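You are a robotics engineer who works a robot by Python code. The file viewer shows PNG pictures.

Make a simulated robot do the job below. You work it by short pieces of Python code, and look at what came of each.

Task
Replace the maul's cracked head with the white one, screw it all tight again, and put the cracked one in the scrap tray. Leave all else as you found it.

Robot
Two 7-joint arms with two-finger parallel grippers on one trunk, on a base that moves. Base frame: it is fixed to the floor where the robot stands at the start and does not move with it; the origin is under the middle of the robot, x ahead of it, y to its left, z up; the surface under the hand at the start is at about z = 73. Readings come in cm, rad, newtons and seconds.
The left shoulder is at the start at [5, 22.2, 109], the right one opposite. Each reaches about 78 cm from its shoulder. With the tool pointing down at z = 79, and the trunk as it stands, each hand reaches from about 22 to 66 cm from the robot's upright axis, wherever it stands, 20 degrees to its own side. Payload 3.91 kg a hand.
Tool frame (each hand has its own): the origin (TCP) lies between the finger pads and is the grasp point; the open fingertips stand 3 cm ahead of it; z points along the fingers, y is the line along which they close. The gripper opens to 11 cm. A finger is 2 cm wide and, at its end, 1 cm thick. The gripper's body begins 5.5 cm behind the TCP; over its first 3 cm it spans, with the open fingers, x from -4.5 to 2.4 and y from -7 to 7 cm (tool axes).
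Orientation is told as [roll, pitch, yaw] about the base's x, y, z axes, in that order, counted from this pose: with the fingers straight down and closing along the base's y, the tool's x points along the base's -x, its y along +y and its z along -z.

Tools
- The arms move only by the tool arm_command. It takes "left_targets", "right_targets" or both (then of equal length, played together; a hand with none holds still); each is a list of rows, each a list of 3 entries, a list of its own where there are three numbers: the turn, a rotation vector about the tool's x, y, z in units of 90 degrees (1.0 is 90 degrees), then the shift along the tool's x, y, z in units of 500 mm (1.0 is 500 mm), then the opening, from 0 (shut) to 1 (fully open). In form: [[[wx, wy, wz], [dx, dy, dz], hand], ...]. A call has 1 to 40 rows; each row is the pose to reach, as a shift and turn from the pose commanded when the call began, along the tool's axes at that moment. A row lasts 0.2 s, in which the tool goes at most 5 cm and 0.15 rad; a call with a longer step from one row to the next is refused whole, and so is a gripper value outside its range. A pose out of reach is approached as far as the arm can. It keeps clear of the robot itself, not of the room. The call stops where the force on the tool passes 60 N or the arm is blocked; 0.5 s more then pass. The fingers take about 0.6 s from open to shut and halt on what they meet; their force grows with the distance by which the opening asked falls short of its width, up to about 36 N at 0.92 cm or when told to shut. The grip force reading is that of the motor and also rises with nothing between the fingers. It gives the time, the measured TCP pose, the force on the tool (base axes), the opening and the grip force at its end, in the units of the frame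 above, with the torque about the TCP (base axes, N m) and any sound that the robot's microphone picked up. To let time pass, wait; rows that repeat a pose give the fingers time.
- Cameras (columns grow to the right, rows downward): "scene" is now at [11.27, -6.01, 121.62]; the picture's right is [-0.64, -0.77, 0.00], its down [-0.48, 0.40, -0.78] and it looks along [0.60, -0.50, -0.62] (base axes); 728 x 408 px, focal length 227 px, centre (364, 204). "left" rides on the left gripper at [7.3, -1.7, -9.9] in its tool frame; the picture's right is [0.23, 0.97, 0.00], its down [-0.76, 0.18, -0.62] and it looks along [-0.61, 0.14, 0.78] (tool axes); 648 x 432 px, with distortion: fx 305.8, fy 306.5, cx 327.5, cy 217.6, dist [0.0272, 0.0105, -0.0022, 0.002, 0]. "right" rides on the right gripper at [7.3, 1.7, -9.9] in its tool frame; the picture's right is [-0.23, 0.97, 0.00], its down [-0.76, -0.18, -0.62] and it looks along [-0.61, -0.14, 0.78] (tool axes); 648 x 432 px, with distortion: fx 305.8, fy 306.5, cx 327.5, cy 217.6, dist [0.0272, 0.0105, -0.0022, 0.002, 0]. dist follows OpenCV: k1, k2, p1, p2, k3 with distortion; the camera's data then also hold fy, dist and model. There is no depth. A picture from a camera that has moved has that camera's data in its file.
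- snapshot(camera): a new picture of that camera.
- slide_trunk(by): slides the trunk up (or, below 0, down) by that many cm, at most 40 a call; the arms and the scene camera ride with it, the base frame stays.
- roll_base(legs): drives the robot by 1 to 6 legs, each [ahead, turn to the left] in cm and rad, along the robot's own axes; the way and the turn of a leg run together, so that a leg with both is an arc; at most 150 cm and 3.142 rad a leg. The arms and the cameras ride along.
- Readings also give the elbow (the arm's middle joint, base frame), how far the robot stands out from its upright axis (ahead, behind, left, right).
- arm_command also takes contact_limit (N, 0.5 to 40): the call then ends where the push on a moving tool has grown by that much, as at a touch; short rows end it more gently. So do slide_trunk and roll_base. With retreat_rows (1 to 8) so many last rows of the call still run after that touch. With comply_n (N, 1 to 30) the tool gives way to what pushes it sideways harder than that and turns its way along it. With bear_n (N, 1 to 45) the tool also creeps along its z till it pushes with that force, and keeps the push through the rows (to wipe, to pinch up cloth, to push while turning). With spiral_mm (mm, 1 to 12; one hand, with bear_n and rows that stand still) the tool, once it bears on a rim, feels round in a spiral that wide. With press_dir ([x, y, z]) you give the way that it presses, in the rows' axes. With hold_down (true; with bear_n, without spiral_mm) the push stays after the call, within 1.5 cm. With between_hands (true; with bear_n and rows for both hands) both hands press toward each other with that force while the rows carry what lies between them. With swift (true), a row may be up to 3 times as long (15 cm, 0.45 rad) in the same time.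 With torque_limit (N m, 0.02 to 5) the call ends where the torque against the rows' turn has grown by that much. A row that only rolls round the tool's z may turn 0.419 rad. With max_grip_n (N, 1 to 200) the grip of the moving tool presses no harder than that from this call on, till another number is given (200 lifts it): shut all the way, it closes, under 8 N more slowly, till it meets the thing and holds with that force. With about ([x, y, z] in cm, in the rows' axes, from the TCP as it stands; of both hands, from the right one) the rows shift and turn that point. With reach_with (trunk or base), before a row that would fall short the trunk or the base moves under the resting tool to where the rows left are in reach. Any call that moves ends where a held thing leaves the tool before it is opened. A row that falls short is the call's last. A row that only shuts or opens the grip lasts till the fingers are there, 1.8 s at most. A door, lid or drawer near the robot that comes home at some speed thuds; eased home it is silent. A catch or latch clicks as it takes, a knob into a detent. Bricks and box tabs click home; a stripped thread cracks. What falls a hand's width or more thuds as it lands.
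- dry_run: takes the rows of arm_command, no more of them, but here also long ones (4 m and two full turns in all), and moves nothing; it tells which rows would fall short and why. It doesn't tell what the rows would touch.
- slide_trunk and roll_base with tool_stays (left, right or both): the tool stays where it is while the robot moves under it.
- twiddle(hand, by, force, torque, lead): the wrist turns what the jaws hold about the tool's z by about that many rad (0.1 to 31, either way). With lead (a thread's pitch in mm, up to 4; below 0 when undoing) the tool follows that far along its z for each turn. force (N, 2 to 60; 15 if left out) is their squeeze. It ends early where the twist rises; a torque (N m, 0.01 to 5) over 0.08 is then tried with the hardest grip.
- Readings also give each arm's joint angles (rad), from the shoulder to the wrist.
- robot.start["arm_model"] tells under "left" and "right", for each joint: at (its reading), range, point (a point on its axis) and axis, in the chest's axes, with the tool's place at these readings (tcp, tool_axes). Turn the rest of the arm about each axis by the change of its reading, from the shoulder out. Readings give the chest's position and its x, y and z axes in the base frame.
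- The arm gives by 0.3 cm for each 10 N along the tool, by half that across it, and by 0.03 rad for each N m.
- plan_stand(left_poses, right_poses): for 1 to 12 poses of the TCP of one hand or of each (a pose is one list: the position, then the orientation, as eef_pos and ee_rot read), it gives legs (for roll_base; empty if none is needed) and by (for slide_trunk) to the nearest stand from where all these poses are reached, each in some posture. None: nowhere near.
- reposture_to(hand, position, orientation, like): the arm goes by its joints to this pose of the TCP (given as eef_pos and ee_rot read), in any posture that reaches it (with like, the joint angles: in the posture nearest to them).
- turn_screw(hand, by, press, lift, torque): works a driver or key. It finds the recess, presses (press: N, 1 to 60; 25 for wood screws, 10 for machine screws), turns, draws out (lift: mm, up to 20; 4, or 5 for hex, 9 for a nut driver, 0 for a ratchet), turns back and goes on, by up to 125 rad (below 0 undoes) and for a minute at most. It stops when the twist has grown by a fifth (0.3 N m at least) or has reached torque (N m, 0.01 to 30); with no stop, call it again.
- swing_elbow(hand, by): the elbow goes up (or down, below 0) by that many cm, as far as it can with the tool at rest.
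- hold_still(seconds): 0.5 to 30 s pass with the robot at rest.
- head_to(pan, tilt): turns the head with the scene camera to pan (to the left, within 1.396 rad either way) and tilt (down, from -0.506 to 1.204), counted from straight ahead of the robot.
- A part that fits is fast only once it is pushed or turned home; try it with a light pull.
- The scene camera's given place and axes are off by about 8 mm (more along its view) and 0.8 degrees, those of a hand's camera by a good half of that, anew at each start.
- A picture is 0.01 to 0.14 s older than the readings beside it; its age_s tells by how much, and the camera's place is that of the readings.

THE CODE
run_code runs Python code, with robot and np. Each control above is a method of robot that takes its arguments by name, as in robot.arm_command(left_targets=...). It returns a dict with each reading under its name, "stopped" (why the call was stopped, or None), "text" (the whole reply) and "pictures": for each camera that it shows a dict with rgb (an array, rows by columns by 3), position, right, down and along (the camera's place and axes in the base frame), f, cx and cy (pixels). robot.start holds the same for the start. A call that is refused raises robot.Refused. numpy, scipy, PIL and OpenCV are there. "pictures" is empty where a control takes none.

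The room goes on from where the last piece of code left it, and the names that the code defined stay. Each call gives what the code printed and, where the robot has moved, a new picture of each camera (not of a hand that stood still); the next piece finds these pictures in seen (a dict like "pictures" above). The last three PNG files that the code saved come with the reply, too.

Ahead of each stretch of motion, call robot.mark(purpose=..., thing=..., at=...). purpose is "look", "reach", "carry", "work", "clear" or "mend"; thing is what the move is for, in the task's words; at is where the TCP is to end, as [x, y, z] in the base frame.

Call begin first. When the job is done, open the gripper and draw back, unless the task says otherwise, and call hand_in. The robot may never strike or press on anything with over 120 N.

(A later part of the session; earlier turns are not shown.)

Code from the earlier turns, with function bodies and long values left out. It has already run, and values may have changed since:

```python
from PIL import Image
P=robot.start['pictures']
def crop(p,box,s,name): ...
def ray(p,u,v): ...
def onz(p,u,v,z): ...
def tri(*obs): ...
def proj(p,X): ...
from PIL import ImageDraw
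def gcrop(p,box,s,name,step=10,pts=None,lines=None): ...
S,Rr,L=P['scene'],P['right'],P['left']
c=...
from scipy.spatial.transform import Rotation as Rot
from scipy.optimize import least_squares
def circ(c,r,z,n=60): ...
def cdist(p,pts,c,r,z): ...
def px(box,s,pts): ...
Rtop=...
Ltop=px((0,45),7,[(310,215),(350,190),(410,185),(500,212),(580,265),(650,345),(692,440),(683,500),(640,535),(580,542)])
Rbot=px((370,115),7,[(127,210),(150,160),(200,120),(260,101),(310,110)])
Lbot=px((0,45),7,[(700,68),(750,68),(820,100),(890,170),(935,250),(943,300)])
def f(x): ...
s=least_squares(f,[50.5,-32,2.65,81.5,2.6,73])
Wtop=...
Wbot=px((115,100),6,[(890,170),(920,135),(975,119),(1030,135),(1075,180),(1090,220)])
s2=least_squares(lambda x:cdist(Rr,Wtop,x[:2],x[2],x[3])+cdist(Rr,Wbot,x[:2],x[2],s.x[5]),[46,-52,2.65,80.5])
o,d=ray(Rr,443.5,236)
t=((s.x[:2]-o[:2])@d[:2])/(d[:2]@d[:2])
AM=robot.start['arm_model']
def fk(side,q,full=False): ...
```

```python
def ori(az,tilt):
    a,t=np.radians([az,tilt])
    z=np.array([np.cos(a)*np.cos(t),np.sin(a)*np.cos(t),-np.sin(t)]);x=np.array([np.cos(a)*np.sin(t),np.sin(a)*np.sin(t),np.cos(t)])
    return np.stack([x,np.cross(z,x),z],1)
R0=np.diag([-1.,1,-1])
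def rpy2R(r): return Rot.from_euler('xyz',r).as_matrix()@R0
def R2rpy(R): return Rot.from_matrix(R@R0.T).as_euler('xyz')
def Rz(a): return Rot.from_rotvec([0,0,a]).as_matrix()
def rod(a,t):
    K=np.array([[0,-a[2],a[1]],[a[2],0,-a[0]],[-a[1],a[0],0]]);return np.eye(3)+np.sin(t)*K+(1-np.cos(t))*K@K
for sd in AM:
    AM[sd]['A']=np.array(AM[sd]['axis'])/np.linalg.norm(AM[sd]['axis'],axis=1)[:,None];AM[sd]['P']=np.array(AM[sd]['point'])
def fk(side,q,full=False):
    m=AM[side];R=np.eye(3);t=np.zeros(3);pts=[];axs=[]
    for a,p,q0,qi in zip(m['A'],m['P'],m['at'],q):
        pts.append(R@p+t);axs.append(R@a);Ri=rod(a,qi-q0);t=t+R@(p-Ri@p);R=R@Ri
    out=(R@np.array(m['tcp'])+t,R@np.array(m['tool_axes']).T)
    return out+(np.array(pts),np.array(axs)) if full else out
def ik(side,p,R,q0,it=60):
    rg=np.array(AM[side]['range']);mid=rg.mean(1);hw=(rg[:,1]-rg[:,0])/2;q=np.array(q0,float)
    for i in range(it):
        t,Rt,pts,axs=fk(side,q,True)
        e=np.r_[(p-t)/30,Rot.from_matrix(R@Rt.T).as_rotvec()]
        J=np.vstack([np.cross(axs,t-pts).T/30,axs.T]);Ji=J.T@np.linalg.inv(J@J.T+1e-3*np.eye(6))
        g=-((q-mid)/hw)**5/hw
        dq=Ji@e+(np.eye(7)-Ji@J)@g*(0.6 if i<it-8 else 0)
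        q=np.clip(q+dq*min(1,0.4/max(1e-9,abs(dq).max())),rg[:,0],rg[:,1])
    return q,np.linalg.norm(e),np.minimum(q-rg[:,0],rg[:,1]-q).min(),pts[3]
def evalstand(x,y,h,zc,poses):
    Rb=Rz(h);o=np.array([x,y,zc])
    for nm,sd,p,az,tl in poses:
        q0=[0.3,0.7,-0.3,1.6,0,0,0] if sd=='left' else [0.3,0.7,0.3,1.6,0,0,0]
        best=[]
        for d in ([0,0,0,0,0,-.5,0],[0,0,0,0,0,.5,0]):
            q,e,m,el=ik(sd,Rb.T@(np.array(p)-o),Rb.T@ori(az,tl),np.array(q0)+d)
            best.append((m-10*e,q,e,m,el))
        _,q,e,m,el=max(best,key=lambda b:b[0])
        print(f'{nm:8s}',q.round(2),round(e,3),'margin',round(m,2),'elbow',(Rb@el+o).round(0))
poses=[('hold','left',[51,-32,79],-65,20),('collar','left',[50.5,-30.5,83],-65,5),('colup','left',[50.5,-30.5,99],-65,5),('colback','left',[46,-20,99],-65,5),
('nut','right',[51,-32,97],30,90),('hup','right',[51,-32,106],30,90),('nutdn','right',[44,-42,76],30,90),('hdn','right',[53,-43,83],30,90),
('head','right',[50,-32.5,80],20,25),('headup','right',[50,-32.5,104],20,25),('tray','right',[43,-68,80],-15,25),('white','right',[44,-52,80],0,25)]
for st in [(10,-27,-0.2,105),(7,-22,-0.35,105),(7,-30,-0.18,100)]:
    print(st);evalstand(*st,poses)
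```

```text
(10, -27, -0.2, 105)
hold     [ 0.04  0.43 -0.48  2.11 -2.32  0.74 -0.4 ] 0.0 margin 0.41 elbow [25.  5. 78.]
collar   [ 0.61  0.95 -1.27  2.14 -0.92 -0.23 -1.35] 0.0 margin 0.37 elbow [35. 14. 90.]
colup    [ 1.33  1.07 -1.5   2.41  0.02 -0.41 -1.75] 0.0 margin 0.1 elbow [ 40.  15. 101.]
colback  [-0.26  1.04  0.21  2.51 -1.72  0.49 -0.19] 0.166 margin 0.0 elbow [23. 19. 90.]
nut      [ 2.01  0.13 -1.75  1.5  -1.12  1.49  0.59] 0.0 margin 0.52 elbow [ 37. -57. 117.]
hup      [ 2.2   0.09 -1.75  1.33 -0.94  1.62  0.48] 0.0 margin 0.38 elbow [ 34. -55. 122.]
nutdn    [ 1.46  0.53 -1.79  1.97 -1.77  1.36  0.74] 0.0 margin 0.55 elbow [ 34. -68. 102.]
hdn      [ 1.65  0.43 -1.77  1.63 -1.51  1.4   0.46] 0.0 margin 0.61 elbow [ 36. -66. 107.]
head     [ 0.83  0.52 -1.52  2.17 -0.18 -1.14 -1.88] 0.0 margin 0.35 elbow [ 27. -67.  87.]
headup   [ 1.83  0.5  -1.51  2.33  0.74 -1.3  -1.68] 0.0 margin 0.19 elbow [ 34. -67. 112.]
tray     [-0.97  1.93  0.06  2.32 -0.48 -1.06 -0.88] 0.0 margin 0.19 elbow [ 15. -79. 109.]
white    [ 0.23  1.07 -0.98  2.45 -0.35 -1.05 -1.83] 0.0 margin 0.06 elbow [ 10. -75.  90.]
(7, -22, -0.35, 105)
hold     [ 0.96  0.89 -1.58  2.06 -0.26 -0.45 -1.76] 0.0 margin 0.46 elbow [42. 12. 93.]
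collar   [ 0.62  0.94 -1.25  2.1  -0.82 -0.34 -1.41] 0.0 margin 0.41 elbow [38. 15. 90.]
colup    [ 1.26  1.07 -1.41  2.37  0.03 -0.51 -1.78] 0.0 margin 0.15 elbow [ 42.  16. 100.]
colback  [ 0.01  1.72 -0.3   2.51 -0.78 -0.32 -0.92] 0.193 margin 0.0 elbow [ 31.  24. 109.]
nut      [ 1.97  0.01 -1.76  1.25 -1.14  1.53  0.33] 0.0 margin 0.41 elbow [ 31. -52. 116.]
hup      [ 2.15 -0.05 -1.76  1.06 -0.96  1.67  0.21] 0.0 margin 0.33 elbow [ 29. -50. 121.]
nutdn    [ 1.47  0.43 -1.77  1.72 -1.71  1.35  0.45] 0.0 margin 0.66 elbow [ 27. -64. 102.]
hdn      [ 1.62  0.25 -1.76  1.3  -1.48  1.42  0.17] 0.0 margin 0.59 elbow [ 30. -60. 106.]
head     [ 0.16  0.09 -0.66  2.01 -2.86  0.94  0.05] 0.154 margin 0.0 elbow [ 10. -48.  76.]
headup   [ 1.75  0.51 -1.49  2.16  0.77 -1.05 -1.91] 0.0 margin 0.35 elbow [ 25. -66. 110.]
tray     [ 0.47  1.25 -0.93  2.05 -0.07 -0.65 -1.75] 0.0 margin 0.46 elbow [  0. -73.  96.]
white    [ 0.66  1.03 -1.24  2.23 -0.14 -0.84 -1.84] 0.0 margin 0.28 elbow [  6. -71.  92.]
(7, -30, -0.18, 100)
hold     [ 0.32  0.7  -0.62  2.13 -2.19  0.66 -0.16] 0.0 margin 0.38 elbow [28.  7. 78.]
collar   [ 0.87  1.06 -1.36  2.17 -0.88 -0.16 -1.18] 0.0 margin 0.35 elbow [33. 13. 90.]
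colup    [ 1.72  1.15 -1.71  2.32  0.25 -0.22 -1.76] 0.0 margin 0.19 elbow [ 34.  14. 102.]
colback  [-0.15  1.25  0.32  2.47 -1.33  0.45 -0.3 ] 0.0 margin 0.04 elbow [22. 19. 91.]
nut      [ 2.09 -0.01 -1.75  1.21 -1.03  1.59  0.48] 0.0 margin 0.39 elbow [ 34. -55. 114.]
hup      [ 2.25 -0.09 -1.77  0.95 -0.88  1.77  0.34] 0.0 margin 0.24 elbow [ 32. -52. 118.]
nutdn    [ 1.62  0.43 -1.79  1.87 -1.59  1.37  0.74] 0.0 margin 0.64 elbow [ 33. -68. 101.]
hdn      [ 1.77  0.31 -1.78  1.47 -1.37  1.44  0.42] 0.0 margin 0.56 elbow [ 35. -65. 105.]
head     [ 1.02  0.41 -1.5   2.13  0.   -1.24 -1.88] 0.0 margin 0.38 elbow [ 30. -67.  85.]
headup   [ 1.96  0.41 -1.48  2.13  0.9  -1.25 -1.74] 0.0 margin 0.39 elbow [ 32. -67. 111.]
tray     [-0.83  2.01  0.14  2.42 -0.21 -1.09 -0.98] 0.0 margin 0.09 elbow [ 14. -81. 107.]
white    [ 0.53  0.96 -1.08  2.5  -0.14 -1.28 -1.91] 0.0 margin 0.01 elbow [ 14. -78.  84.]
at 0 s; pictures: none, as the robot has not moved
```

```python
poses=[('hold','left',[51,-32,79],-72,20),('collar','left',[50.5,-30.5,83],-72,5),('colup','left',[50.5,-30.5,99],-72,5),('colback','left',[47,-20,99],-72,5),
('nut','right',[51,-32,97],10,90),('hup','right',[51,-32,106],10,90),('nutdn','right',[44,-42,76],10,90),('hdn','right',[53,-43,83],10,90),
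('head','right',[50,-32.5,80],10,25),('headup','right',[50,-32.5,104],10,25),('tray','right',[43,-68,80],-25,25),('white','right',[44,-52,80],-10,25)]
for st in [(0,0,0,99),(7,-0.6,-0.17,104),(7,-0.6,-0.17,109),(8,0,0,104)]:
    print(st);evalstand(*st,poses)
```

```text
(0, 0, 0, 99)
hold     [ 1.22 -0.39 -1.5   0.67 -1.27  0.29 -0.71] 0.0 margin 0.01 elbow [30.  9. 90.]
collar   [ 1.1  -0.27 -1.35  0.89 -0.92  0.15 -1.22] 0.0 margin 0.14 elbow [30. 13. 87.]
colup    [ 1.68 -0.21 -1.68  1.05 -1.05  0.03 -0.36] 0.0 margin 0.19 elbow [ 34.  14. 102.]
colback  [ 1.75  0.19 -1.73  1.61 -0.11 -0.14 -1.27] 0.0 margin 0.59 elbow [ 34.  26. 104.]
nut      [ 2.12  0.78 -1.9   1.24 -1.23  1.75  0.25] 0.0 margin 0.25 elbow [ 25. -42. 110.]
hup      [ 2.21 -0.27  1.84  0.96 -2.13 -1.85  2.28] 0.0 margin 0.13 elbow [ 29. -16. 116.]
nutdn    [ 1.36  1.24 -1.44  1.59 -1.64  1.51  0.17] 0.0 margin 0.5 elbow [ 16. -50.  97.]
hdn      [ 1.71  0.93 -1.71  1.07 -1.48  1.58 -0.04] 0.0 margin 0.42 elbow [ 24. -45. 101.]
head     [ 0.6   1.4  -0.92  2.09  0.26 -0.52 -1.96] 0.0 margin 0.42 elbow [ 10. -51.  94.]
headup   [-0.12  1.92  0.39  2.06 -1.81  0.64  0.74] 0.0 margin 0.46 elbow [  8. -50. 110.]
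tray     [-0.29  0.98  0.63  1.48 -2.19  0.63  0.03] 0.0 margin 0.67 elbow [  2. -48.  84.]
white    [-0.27  0.73  0.61  1.94 -2.31  0.84 -0.  ] 0.0 margin 0.55 elbow [  1. -43.  78.]
(7, -0.6, -0.17, 104)
hold     [ 1.26 -0.05 -1.82  1.25 -0.02 -0.27 -1.69] 0.0 margin 0.35 elbow [43. 12. 95.]
collar   [ 1.06  0.06 -1.57  1.37 -0.65 -0.26 -1.39] 0.0 margin 0.46 elbow [41. 16. 89.]
colup    [ 1.52  0.1  -1.62  1.58  0.04 -0.4  -1.63] 0.0 margin 0.5 elbow [ 45.  16. 102.]
colback  [ 1.49  0.44 -1.6   2.04  0.03 -0.51 -1.67] 0.0 margin 0.48 elbow [ 45.  27. 102.]
nut      [ 2.02  0.75 -1.84  1.51 -1.25  1.63  0.38] 0.0 margin 0.37 elbow [ 26. -46. 114.]
hup      [ 2.22  0.65 -1.91  1.33 -1.09  1.77  0.29] 0.0 margin 0.24 elbow [ 25. -43. 119.]
nutdn    [ 1.25  1.14 -1.45  1.71 -1.73  1.42  0.23] 0.0 margin 0.59 elbow [ 17. -51. 100.]
hdn      [ 1.59  0.88 -1.68  1.3  -1.53  1.49  0.08] 0.0 margin 0.52 elbow [ 25. -48. 104.]
head     [ 0.71  1.27 -1.21  2.13 -0.04 -0.53 -1.81] 0.0 margin 0.39 elbow [ 11. -52.  96.]
headup   [-0.16  2.16  0.23  2.25  0.86 -0.36 -1.8 ] 0.0 margin 0.26 elbow [  9. -48. 120.]
tray     [-0.64  1.42  0.24  1.53  0.11 -0.17 -1.72] 0.0 margin 0.51 elbow [  2. -52. 100.]
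white    [-0.71  1.27  0.32  1.97  0.18 -0.33 -2.02] 0.0 margin 0.45 elbow [ -0. -51.  97.]
(7, -0.6, -0.17, 109)
hold     [ 1.12 -0.09 -1.79  1.11 -0.27 -0.2  -1.57] 0.0 margin 0.32 elbow [41. 12. 96.]
collar   [ 0.87  0.02 -1.45  1.23 -1.07 -0.14 -1.19] 0.0 margin 0.42 elbow [38. 15. 90.]
colup    [ 1.41  0.09 -1.67  1.55 -0.2  -0.39 -1.49] 0.0 margin 0.49 elbow [ 45.  16. 104.]
colback  [ 1.38  0.44 -1.67  2.   -0.21 -0.49 -1.54] 0.0 margin 0.51 elbow [ 44.  27. 104.]
nut      [ 1.89  0.79 -1.8   1.57 -1.35  1.57  0.41] 0.0 margin 0.44 elbow [ 26. -46. 116.]
hup      [ 2.12  0.72 -1.87  1.45 -1.18  1.69  0.35] 0.0 margin 0.32 elbow [ 25. -45. 121.]
nutdn    [ 1.1   1.09 -1.41  1.65 -1.81  1.33  0.22] 0.0 margin 0.68 elbow [ 18. -51. 102.]
hdn      [ 1.45  0.87 -1.62  1.28 -1.6   1.42  0.07] 0.0 margin 0.59 elbow [ 25. -48. 106.]
head     [ 0.63  1.19 -1.24  2.01 -0.29 -0.49 -1.63] 0.0 margin 0.5 elbow [ 12. -51.  99.]
headup   [-0.32  2.09  0.24  2.29  0.48 -0.42 -1.56] 0.0 margin 0.22 elbow [ 10. -50. 123.]
tray     [-0.02  1.44 -0.56  1.42 -0.79 -0.21 -0.75] 0.0 margin 1.09 elbow [  5. -53. 104.]
white    [-0.17  1.49 -0.52  1.86 -0.69 -0.41 -0.99] 0.0 margin 0.65 elbow [  4. -53. 105.]
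(8, 0, 0, 104)
hold     [ 0.93 -0.28 -1.4   1.04 -2.34  0.32  0.07] 0.0 margin 0.12 elbow [36. 12. 88.]
collar   [ 1.04 -0.17 -1.59  1.19 -0.79 -0.14 -1.28] 0.0 margin 0.23 elbow [38. 15. 89.]
colup    [ 1.58 -0.14 -1.69  1.42 -0.07 -0.3  -1.44] 0.0 margin 0.26 elbow [ 42.  16. 104.]
colback  [ 1.6   0.21 -1.71  1.9  -0.11 -0.43 -1.43] 0.0 margin 0.61 elbow [ 43.  27. 105.]
nut      [ 2.06  1.08 -1.8   1.73 -1.32  1.73  0.47] 0.0 margin 0.28 elbow [ 27. -48. 111.]
hup      [ 2.31  0.96 -1.9   1.56 -1.16  1.86  0.41] 0.0 margin 0.15 elbow [ 27. -46. 116.]
nutdn    [-0.67  1.98  0.11  1.88 -1.4   0.92  0.24] 0.0 margin 0.48 elbow [ 22. -49. 112.]
hdn      [ 1.47  1.23 -1.5   1.53 -1.6   1.54  0.12] 0.0 margin 0.47 elbow [ 25. -50. 103.]
head     [-0.2   1.57 -0.48  2.25 -0.44 -0.56 -1.3 ] 0.0 margin 0.26 elbow [ 15. -52. 103.]
headup   [-0.17  1.33  0.66  2.39 -1.98  1.09  0.58] 0.0 margin 0.13 elbow [ 14. -51.  98.]
tray     [-0.36  0.67  0.9   1.58 -2.09  0.72 -0.37] 0.0 margin 0.78 elbow [  6. -42.  83.]
white    [-0.39  0.38  0.84  2.03 -2.15  0.9  -0.41] 0.0 margin 0.48 elbow [  4. -35.  78.]
at 0 s; pictures: none, as the robot has not moved
```

```python
robot.mark(purpose='reach',thing='maul',at=[45,-13.5,109])
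r=robot.roll_base(legs=[[7,-0.21]]);print(r['text'])
H=[dict(r=robot.start,pics=P)]
def snap(r=None):
    pics={}
    for c in ('scene','left','right'):
        s=robot.snapshot(camera=c);pics[c]=s['pictures'][c]
    H.append(dict(r=r,pics=pics,s=s));return pics
P1=snap(r);print(H[-1]['s']['text'])
```

```text
clock: 1.5
left_eef_pos: [45.18, -13.34, 108.9]
left_ee_rot: [0.0, 0.0, -0.212]
left_ft_force: [-0.2, 0.0, 0.0]
left_ft_torque: [0.02, 0.02, -0.03]
left_width: 11.0
left_finger_force: 0.1
left_joint angles: [1.967, 0.082, -1.44, 1.372, -1.208, 1.798, -1.782]
left_elbow: [43.14, 14.78, 120.77]
right_eef_pos: [31.19, -48.21, 110.22]
right_ee_rot: [0.0, 0.001, -0.212]
right_ft_force: [0.6, -0.4, 0.0]
right_ft_torque: [0.0, -0.02, -0.01]
right_width: 11.0
right_finger_force: 0.0
right_joint angles: [-0.056, 1.957, 0.443, 1.775, -1.1, 1.836, -2.773]
right_elbow: [3.91, -50.89, 120.82]
trunk travel left (down, up): [-33.2, 15.0]
robot x, y, heading: [7.05, -0.62, -0.213]
stands out: [44.6, 29.3, 29.3, 56.3]
chest position: [6.85, -0.62, 109.04]
chest axes: [[0.9774, -0.2115, 0.0], [0.2115, 0.9774, -0.0001], [0.0, 0.0001, 1.0]]
head pan, tilt: [-0.691, 0.67]
taken
at 2 s; pictures: scene, right, left
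```

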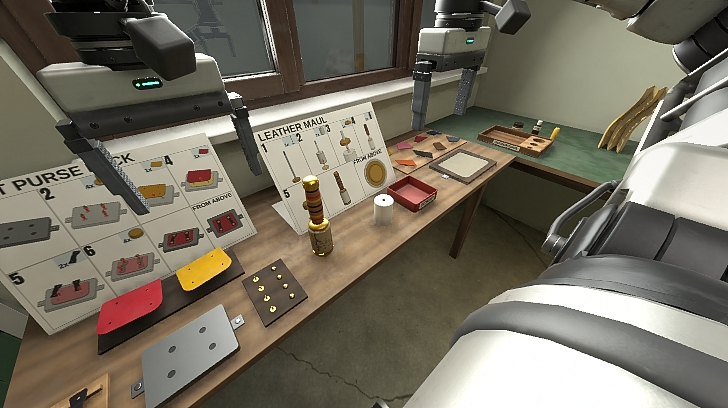

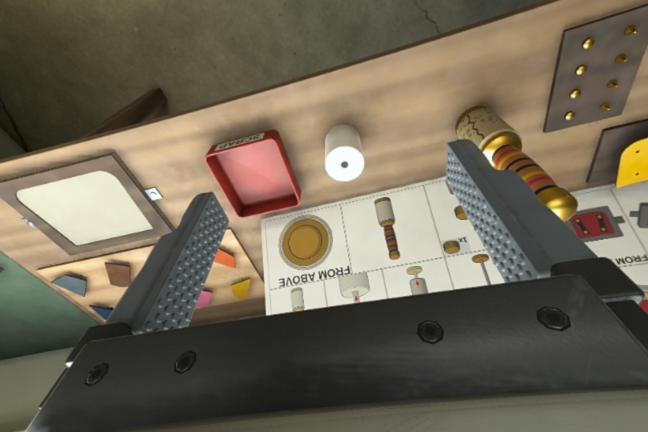

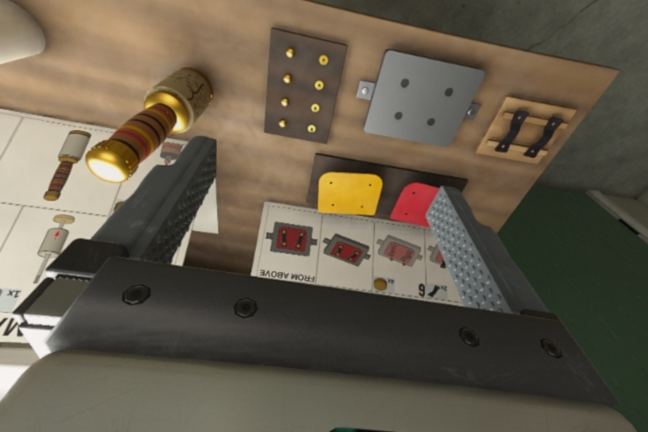

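```python
acc=[robot.snapshot(camera='scene') for i in range(3)]
print([a['pictures']['scene']['position'] for a in acc], acc[0].keys())
gcrop(P1['scene'],(245,95,405,265),7,'a.png')
gcrop(P1['left'],(0,55,230,290),5,'b.png')
gcrop(P1['right'],(440,95,590,230),7,'c.png')
for k in P1: print(k,P1[k]['position'],seen[k]['position'])
```

```text
[array([ 16.6 ,  -8.96, 121.62]), array([ 16.6 ,  -8.96, 121.62]), array([ 16.6 ,  -8.96, 121.62])] dict_keys(['stopped', 'text', 'taken', 'pictures'])
scene [ 16.6   -8.96 121.62] [ 16.6   -8.96 121.62]
left [ 37.59 -13.46 118.79] [ 37.59 -13.46 118.79]
right [ 24.48 -45.   120.28] [ 24.48 -45.   120.28]
at 2 s; pictures: a.png, b.png, c.png
```

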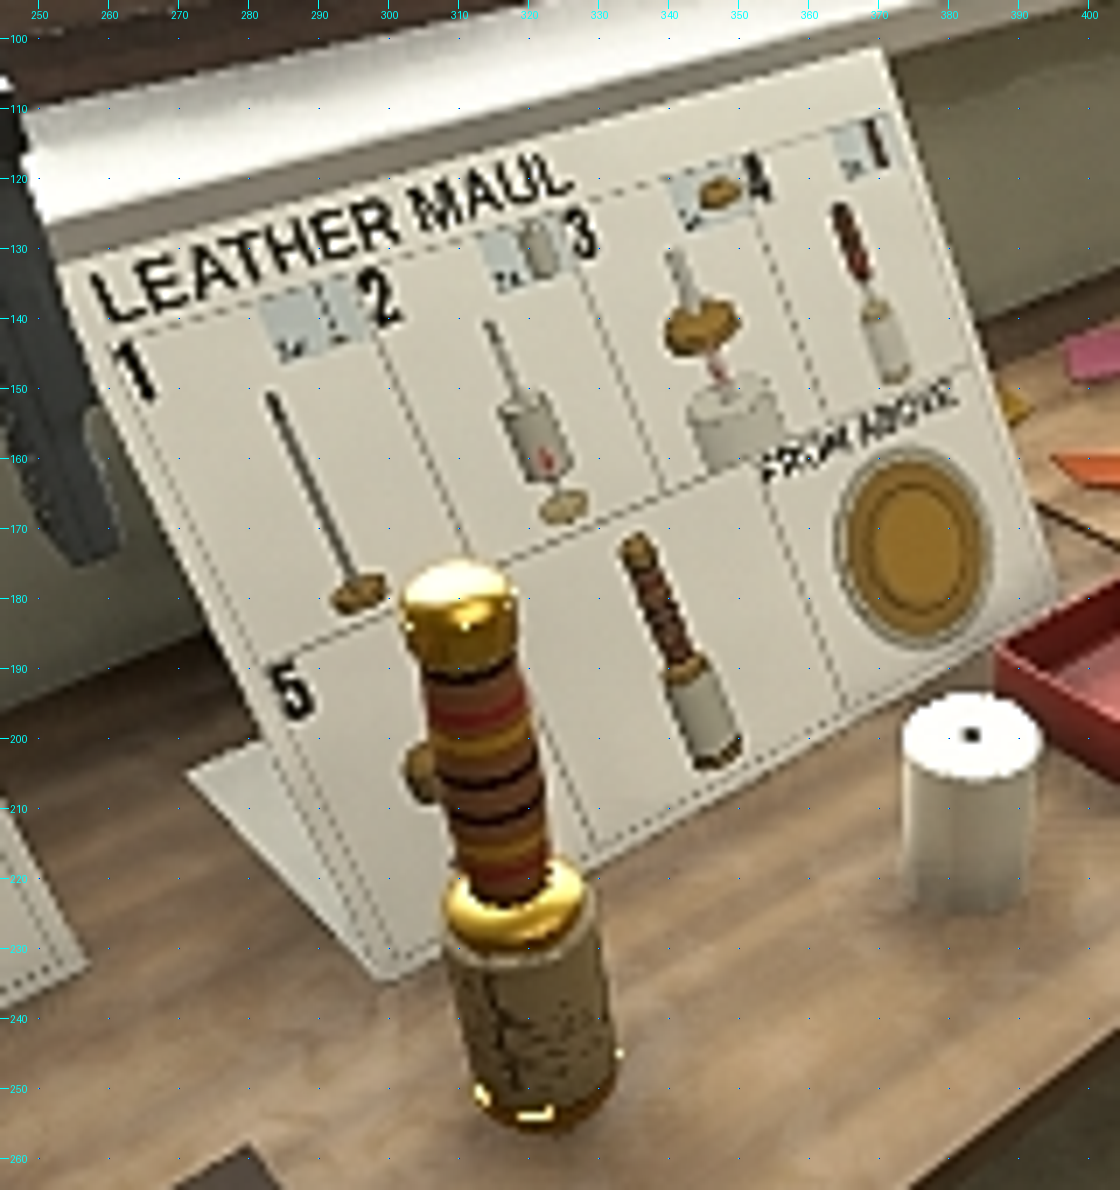

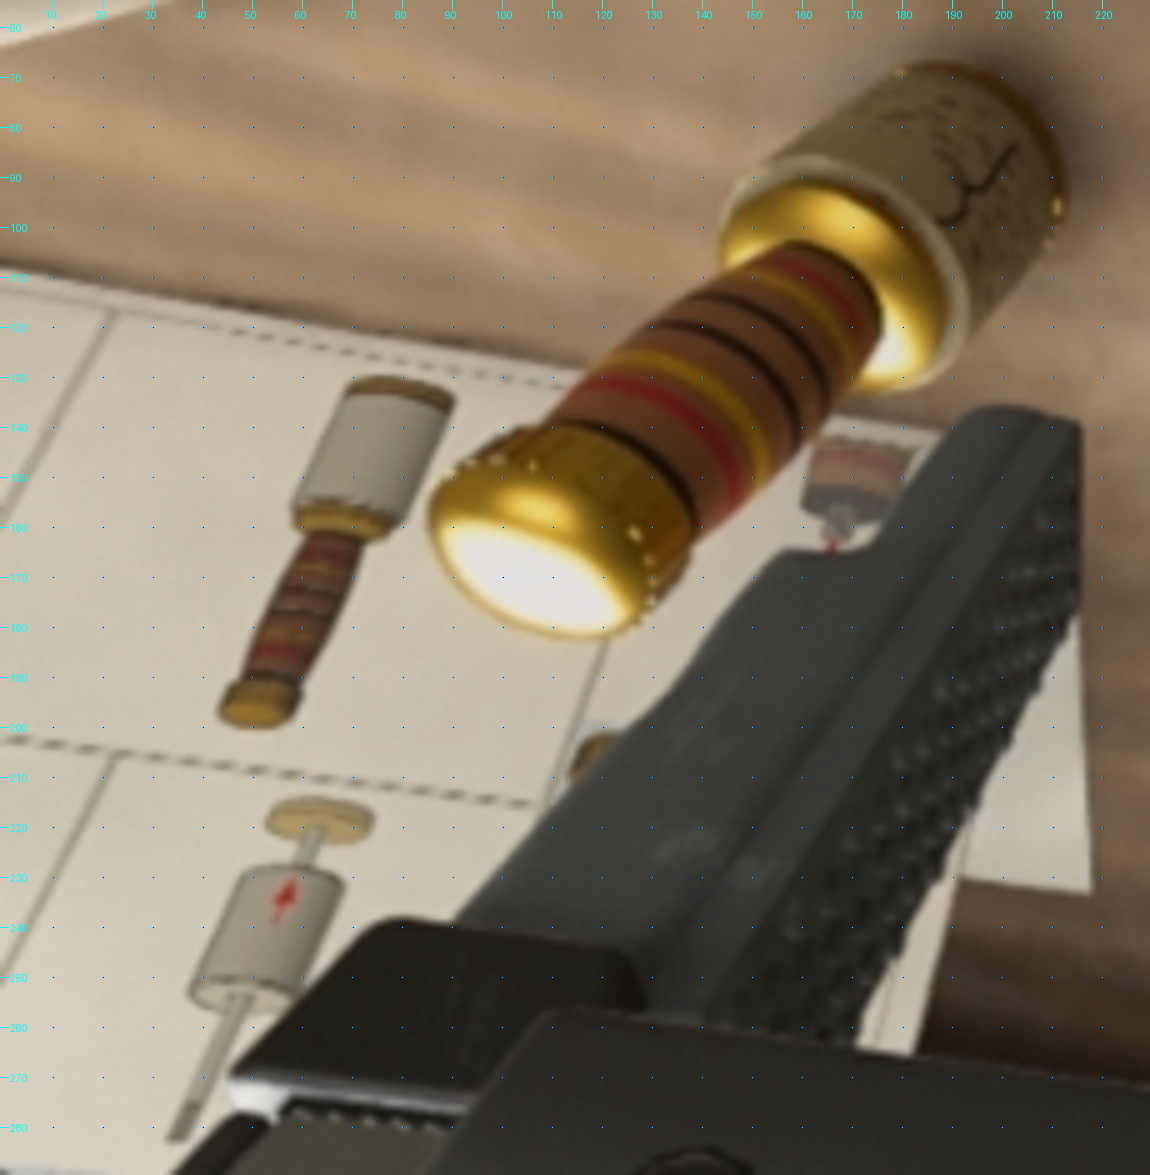

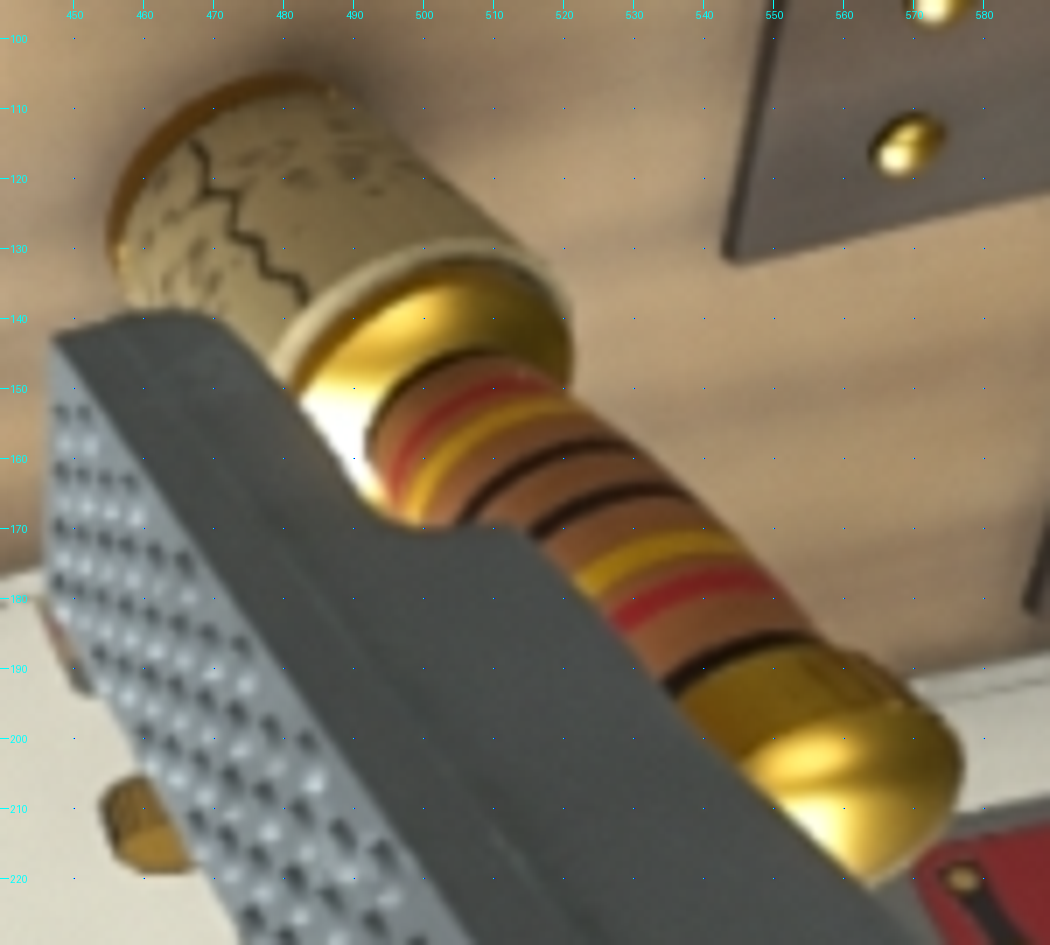

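```python
print('sheet TL',tri((S,304.3,118.3),(P1['scene'],252.5,132.3)),'TR',tri((S,417,98),(P1['scene'],369.5,101)))
print('sheet rod foot',tri((L,28,211.5),(P1['right'],480,257)), 'step2 foot',tri((P1['left'],63.5,218.5),(P1['right'],415,270)))
from scipy.spatial.transform import Slerp
CAMO={'left':np.array([7.3,-1.7,-9.9]),'right':np.array([7.3,1.7,-9.9])}
def meas(sd,r):
    R=rpy2R(r[sd+'_ee_rot']);p=np.array(r[sd+'_eef_pos']);return p,R
def fkw(sd,r):
    t,R=fk(sd,r[sd+'_joint angles']);C=np.array(r['chest axes']).T
    return np.array(r['chest position'])+C@t,C@R
for h in H:
    for sd in ('left','right'):
        p,R=meas(sd,h['r']);print(sd,p,(h['pics'][sd]['position']-R@CAMO[sd]).round(2),fkw(sd,h['r'])[0].round(2))
CMD={}
for sd in ('left','right'):
    p,R=meas(sd,r);p=(p+P1[sd]['position']-R@CAMO[sd]+fkw(sd,r)[0])/3
    CMD[sd]=[p,rpy2R([0,0,-0.212]),1.0]
def dense(sd,wps,blend=3.0):
    # wps: list of (pos,R,opening[0..1]); None keeps the last. Corners are rounded.
    W=[list(CMD[sd])]
    for w in wps:
        W.append([W[-1][i] if w[i] is None else (np.array(w[i],float) if i<2 else w[i]) for i in range(3)])
    Ls=[max(np.linalg.norm(b[0]-a[0]),Rot.from_matrix(a[1].T@b[1]).magnitude()*25,0.02) for a,b in zip(W,W[1:])]
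    s=np.r_[0,np.cumsum(Ls)];n=801;u=np.linspace(0,s[-1],n)
    Q=Rot.from_matrix([w[1] for w in W]);q=Slerp(s,Q)(np.clip(u,0,s[-1])).as_quat()
    for i in range(1,n):
        if q[i]@q[i-1]<0:q[i]*=-1
    X=np.c_[np.stack([np.interp(u,s,[w[0][k] for w in W]) for k in range(3)],1),q,np.interp(u,s,[w[2] for w in W])]
    if len(W)>2 and blend>0:
        k=int(min(blend,Ls[0],Ls[-1])/s[-1]*(n-1))
        if k>0:
            Xp=np.r_[2*X[0]-X[k:0:-1],X,2*X[-1]-X[-2:-k-2:-1]]
            X=np.stack([np.convolve(Xp[:,j],np.ones(2*k+1)/(2*k+1),'valid') for j in range(8)],1)
    return X,s[-1]
def prof(N,ramp=3):
    v=np.minimum(np.minimum(np.arange(1,N+1),np.arange(N,0,-1)),ramp)*1.0
    return np.cumsum(v)/v.sum()
def plan(left=None,right=None,step=3.4,blend=3.0,hold=0,N=None):
    D={sd:dense(sd,w,blend) for sd,w in (('left',left),('right',right)) if w}
    Lm=max(d[1] for d in D.values())
    if N is None:
        N=1
        while np.diff(np.r_[0,prof(N)]).max()*Lm>step:N+=1
    out={};ab={}
    for sd,(X,_) in D.items():
        f=np.r_[prof(N),np.ones(hold)];Y=np.stack([np.interp(f,np.linspace(0,1,len(X)),X[:,j]) for j in range(8)],1)
        p0,Rc,_=CMD[sd];rows=[];ab[sd]=[]
        for y in Y:
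            R=Rot.from_quat(y[3:7]).as_matrix();g=float(np.clip(y[7],0,1))
            rows.append([(Rot.from_matrix(Rc.T@R).as_rotvec()/(np.pi/2)).tolist(),(Rc.T@(y[:3]-p0)/50).tolist(),g]);ab[sd].append([y[:3].copy(),R,g])
        out[sd+'_targets']=rows
    return out,ab
def brief(r,sides=('left','right')):
    print('t',r.get('clock'),'stopped:',r['stopped'],'trunk',r.get('trunk travel left (down, up)'))
    for sd in sides:
        p,R=meas(sd,r)
        print(sd,'pos',p,'cmd',CMD[sd][0].round(2),'fk',fkw(sd,r)[0].round(2),'dR',Rot.from_matrix(R@CMD[sd][1].T).as_rotvec().round(3),'\n   F',r[sd+'_ft_force'],'T',r[sd+'_ft_torque'],'w',r[sd+'_width'],'grip',r[sd+'_finger_force'],'q',r[sd+'_joint angles'],'elbow',r[sd+'_elbow'])
    known=('clock','left_','right_','trunk travel','robot x','stands out','chest ','head pan')
    for l in r['text'].split('\n'):
        if not l.startswith(known):print('  >>',l)
def go(left=None,right=None,step=3.4,blend=3.0,hold=0,N=None,**kw):
    global r,PC
    out,ab=plan(left,right,step,blend,hold,N)
    r=robot.arm_command(**out,**kw)
    for sd in ab:
        if r['stopped'] or any(k in kw for k in('bear_n','comply_n')): CMD[sd]=[*meas(sd,r),ab[sd][-1][2]]
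        else: CMD[sd]=ab[sd][-1]
    PC=snap(r);H[-1]['cmd']={k:[np.copy(x) for x in v] for k,v in CMD.items()};brief(r);return r
def boxpts(lo,hi,d=0.8):
    g=np.stack(np.meshgrid(*[np.linspace(a,b,max(2,int((b-a)/d)+1)) for a,b in zip(lo,hi)],indexing='ij'),-1).reshape(-1,3)
    return g[(np.isclose(g,lo)|np.isclose(g,hi)).any(1)]
def handpts(sd,p,R,g,fingers=True):
    w=g*5.5
    pts=[boxpts([-4.5,-6,-10],[2.4,6,-5.5]),boxpts([-4,-4,-24],[4,4,-10],1.5),boxpts([-2,-2,-2.5],[2.5,2,1.5])+CAMO[sd]]
    if fingers:
        for s in(1,-1):
            pts+= [boxpts([-1,w,0.5],[1,w+1,3],.5)*[1,s,1],boxpts([-1.1,w,-5.5],[1.1,w+1.6,.5])*[1,s,1]]
    return np.vstack(pts)@R.T+p
def dcyl(X,c,r,z0,z1):
    a=np.linalg.norm(X[:,:2]-c,axis=1)-r;b=np.maximum(z0-X[:,2],X[:,2]-z1)
    return (np.hypot(np.maximum(a,0),np.maximum(b,0))+np.minimum(np.maximum(a,b),0)).min()
from scipy.spatial import cKDTree
M=np.array([51.2,-32.2]);Wh=np.array([45.1,-52.0]);ZB=73.3
OBS={'head':(M,2.9,73,82),'handle':(M,1.9,82,95.7),'white':(Wh,2.9,73,81)}
def check(left=None,right=None,dry=True,**k):
    out,ab=plan(left,right,**k);n=len(next(iter(ab.values())));res={}
    for i in range(n):
        X={sd:handpts(sd,*(ab[sd][i] if sd in ab else CMD[sd])) for sd in CMD}
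        d={'hands':cKDTree(X['left']).query(X['right'])[0].min()}
        for sd in ab:
            d[sd+'-bench']=X[sd][:,2].min()-ZB
            for nm,o in OBS.items(): d[sd+'-'+nm]=dcyl(X[sd],*o)
            if 'SHEET' in globals(): d[sd+'-sheet']=SHEET.query(X[sd])[0].min()
        for a,b in d.items():
            if a not in res or b<res[a][0]:res[a]=(round(float(b),2),i)
    print(n,'rows',res)
    if dry: print(robot.dry_run(**out)['text'])
RL=ori(-72,30);uL=np.array([np.cos(np.radians(-72)),np.sin(np.radians(-72)),0])
holdL=np.r_[M,ZB+0.2]+0.6*uL-RL@[-1,0,3];print(holdL)
preL=holdL-7*uL+[0,0,5]
lw=[(preL+[0,3,6],ori(-80,40),0.8),(preL,RL,0.75)];rw=[(np.r_[M,104],ori(10,90),0.55)]
check(lw,rw)
```

```text
sheet TL (array([ 69.83, -33.74, 101.61]), [0.25, 0.25]) TR (array([ 74.69, -86.57,  97.67]), [0.2, 0.2])
sheet rod foot (array([ 66.25, -38.42,  86.22]), [0.11, 0.11]) step2 foot (array([ 64.22, -48.26,  86.63]), [0.24, 0.24])
left [ 40.09  -4.29 109.03] [ 40.11  -4.28 108.83] [ 40.25  -4.28 108.98]
right [ 33.76 -41.25 110.29] [ 33.82 -41.23 110.52] [ 33.93 -41.27 110.3 ]
left [ 45.18 -13.34 108.9 ] [ 45.08 -13.33 108.89] [ 45.21 -13.2  108.96]
right [ 31.19 -48.21 110.22] [ 31.25 -48.2  110.37] [ 31.21 -48.11 110.36]
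[ 50.73706899 -30.77524486  75.8660254 ]
23 rows {'hands': (8.75, 19), 'left-bench': (5.2, 22), 'left-head': (3.9, 22), 'left-handle': (5.2, 22), 'left-white': (20.46, 22), 'right-bench': (27.7, 22), 'right-head': (19.0, 22), 'right-handle': (5.42, 22), 'right-white': (23.67, 17)}
every row is in reach
at 2 s; pictures: scene
```

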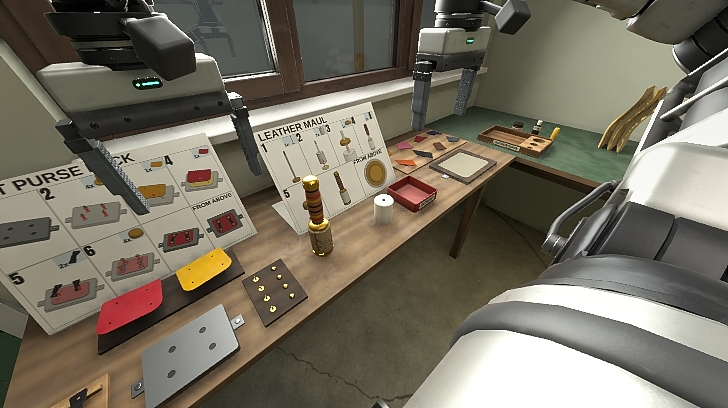

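```python
a0=np.array([60.6,-29.6,73.3]);e1=np.array([-7.3,-43.6,0]);nb=np.array([0.986,-0.165,0]);e2=nb*14+[0,0,27.5]
SHEET=cKDTree(np.array([a0+e1*i+e2*j for i in np.linspace(0,1,80) for j in np.linspace(0,1,60)]))
robot.mark(purpose='reach',thing='maul',at=holdL.round(1).tolist())
go(lw,rw);P2=PC
```

```text
t 6.6 stopped: None trunk [-33.2, 15.0]
left pos [ 48.68 -24.    80.98] cmd [ 48.57 -24.12  80.87] fk [ 48.7  -23.99  80.96] dR [-0.001  0.003 -0.004] 
   F [-0.7, -0.1, 0.1] T [0.01, 0.01, 0.0] w 8.32 grip 0.0 q [1.023, 0.26, -1.534, 1.611, -2.662, 0.532, 0.656] elbow [42.39, 20.25, 94.07]
right pos [ 51.2  -32.16 104.04] cmd [ 51.2 -32.2 104. ] fk [ 51.22 -32.13 103.98] dR [ 0.005 -0.003  0.   ] 
   F [0.3, -0.7, 0.0] T [0.0, 0.0, -0.01] w 6.1 grip 0.1 q [-0.897, 2.559, 0.965, 1.414, -0.995, 1.489, 0.248] elbow [24.27, -42.34, 123.97]
  >> left joints allow a turn about the tool's z of: [4.014, -2.618]
  >> right joints allow a turn about the tool's z of: [2.618, -3.316]
at 7 s; pictures: scene, right, left
```

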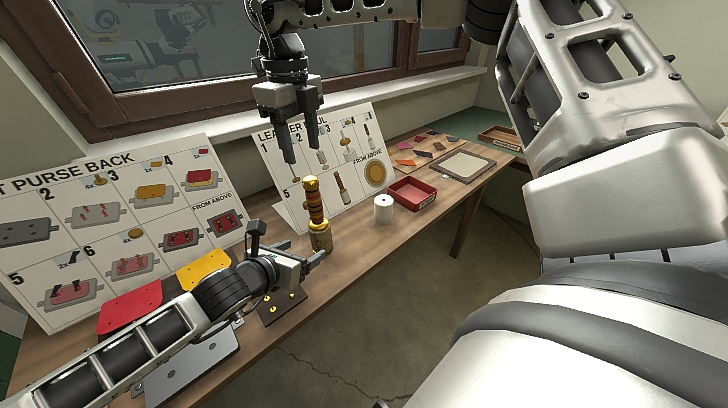

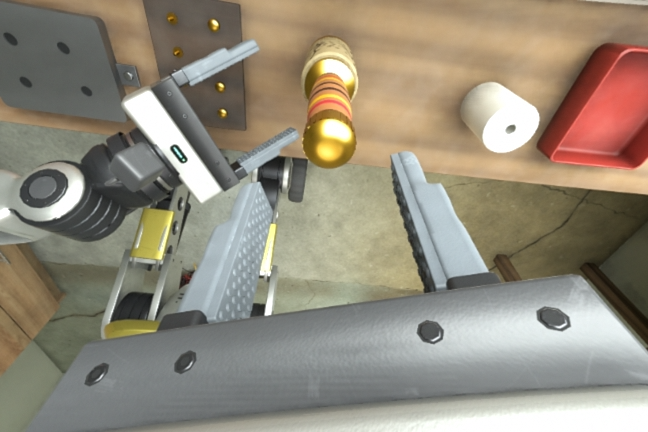

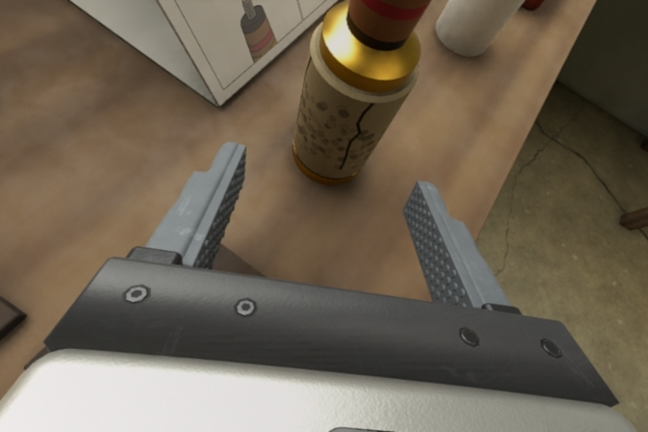

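```python
gcrop(P2['left'],(275,0,435,195),6,'a.png')
gcrop(P2['right'],(285,28,375,175),8,'b.png')
gcrop(P2['right'],(110,0,310,185),6,'c.png')
```

```text
at 7 s; pictures: a.png, b.png, c.png
```

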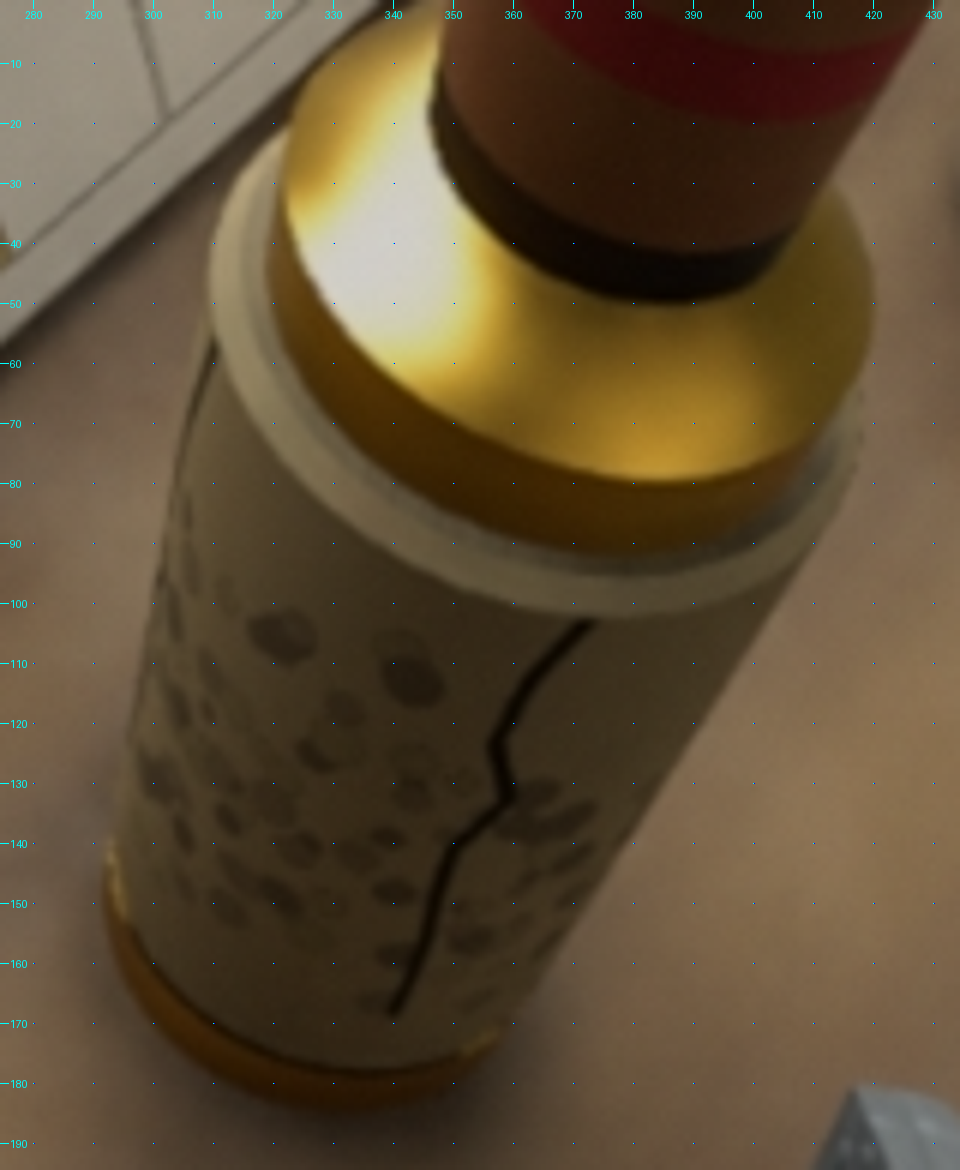

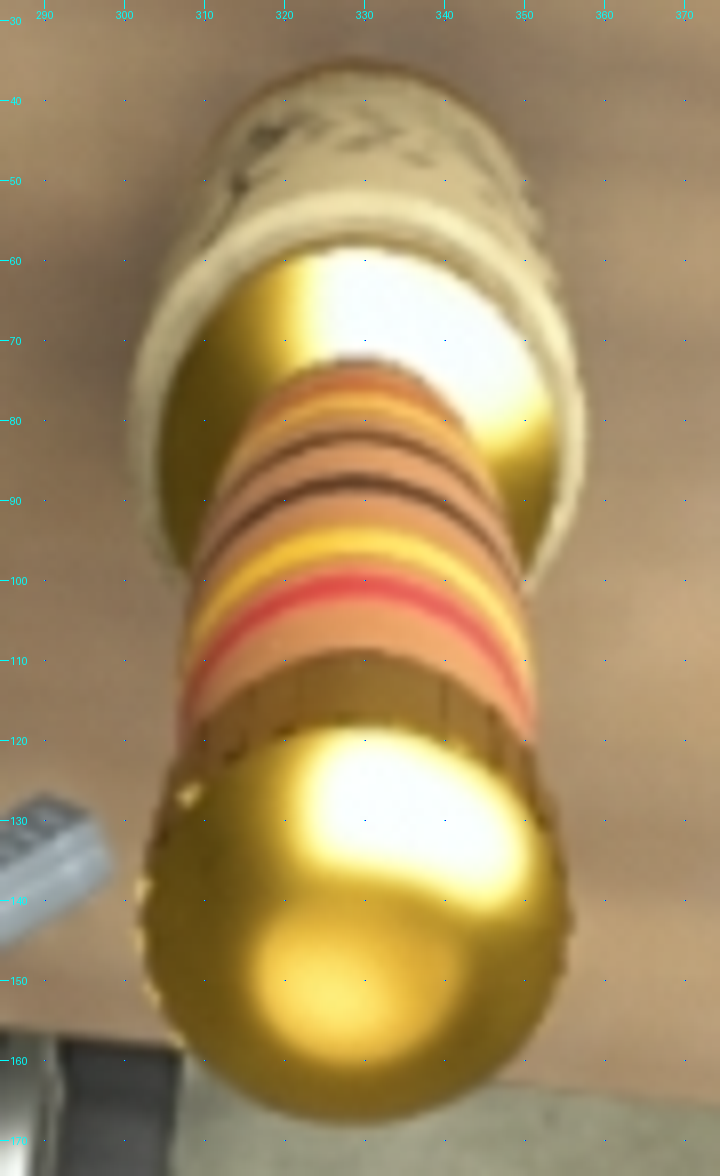

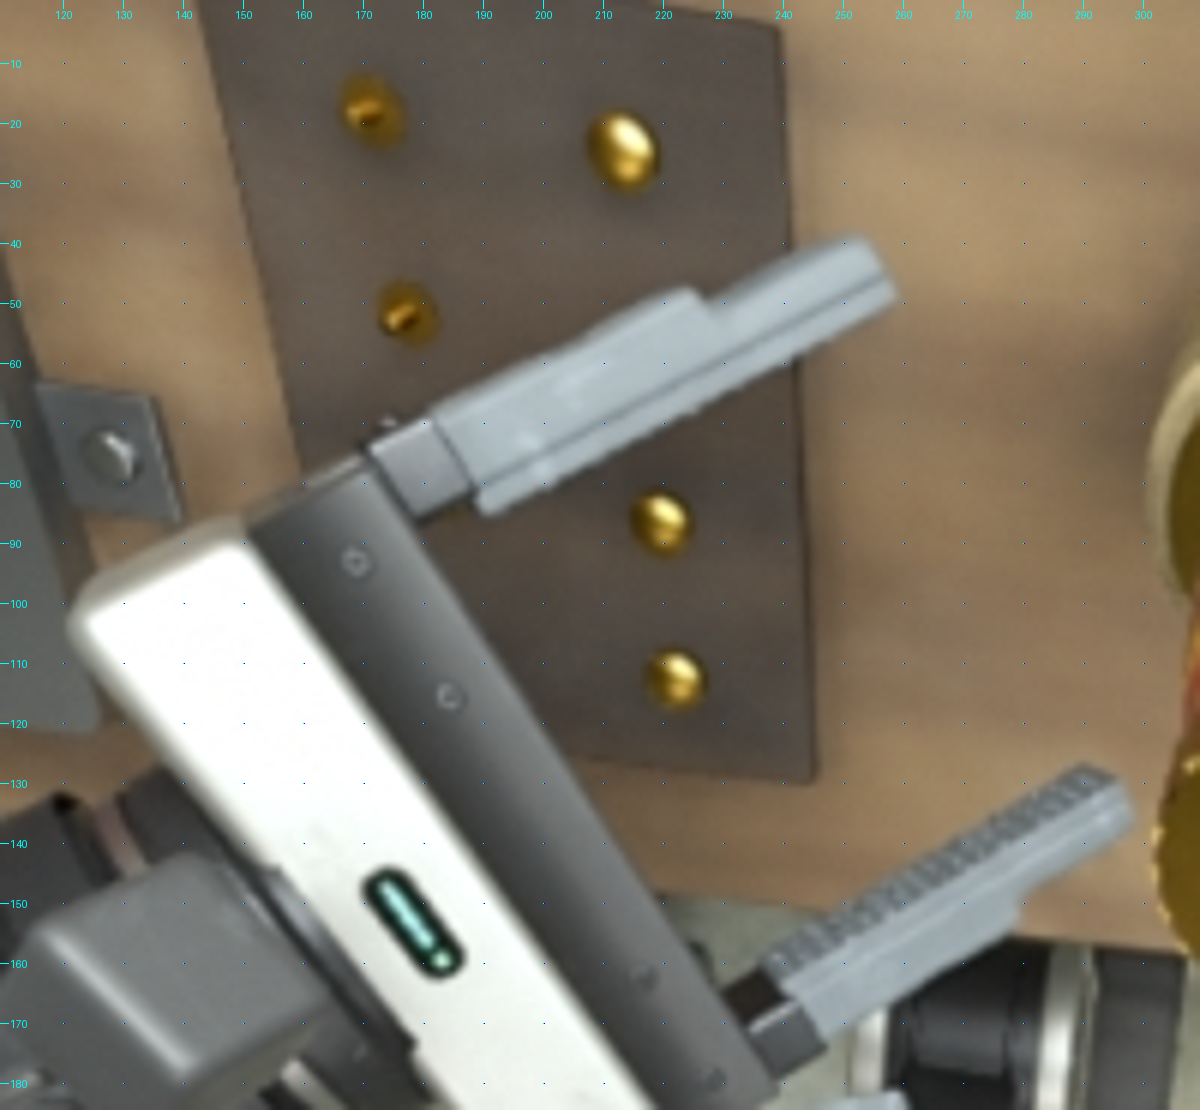

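```python
def tiles(items,name,half=14,s=10,cols=4):
    n=len(items);W=2*half*s;im=Image.new('RGB',(W*cols,W*((n+cols-1)//cols)))
    for i,it in enumerate(items):
        p,u,v=it[:3];u=int(round(u));v=int(round(v))
        gcrop(p,(u-half,v-half,u+half,v+half),s,'/tmp/t.jpg',5,pts=it[3] if len(it)>3 else None)
        t=Image.open('/tmp/t.jpg');ImageDraw.Draw(t).text((W-20,W-14),str(i),fill=(255,0,0));im.paste(t,((i%cols)*W,(i//cols)*W))
    im.save(name)
NOM={}
for sd in CAMO:
    Rs=[]
    for h in H:
        p=h['pics'][sd];Rs.append(meas(sd,h['r'])[1].T@np.stack([p['right'],p['down'],p['along']],1))
    NOM[sd]=Rot.from_matrix(Rs).mean().as_matrix();print(NOM[sd].T.round(3))
EX={'left':np.zeros(6),'right':np.zeros(6)}
def camat(sd,p,R,rgb=None,ex=None):
    ex=EX[sd] if ex is None else ex
    C=R@Rot.from_rotvec(ex[3:]).as_matrix()@NOM[sd]
    return dict(P[sd],position=p+R@(CAMO[sd]+ex[:3]),right=C[:,0],down=C[:,1],along=C[:,2],rgb=rgb)
it=[]
for sd in('left','right'):
    for h in (H[0],H[2]):
        w=h['r'][sd+'_width']/2;c=camat(sd,np.zeros(3),np.eye(3))
        for s_ in(-1,1):
            q=proj(c,[[1,s_*w,3],[-1,s_*w,3],[1,s_*(w+1),3]]);it.append((h['pics'][sd],*q[:2].mean(0),q))
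tiles(it,'a.png',32,5)
```

```text
[[ 0.227  0.974  0.   ]
 [-0.762  0.178 -0.623]
 [-0.606  0.141  0.783]]
[[-0.228  0.974 -0.001]
 [-0.761 -0.179 -0.624]
 [-0.608 -0.142  0.781]]
at 7 s; pictures: a.png
```

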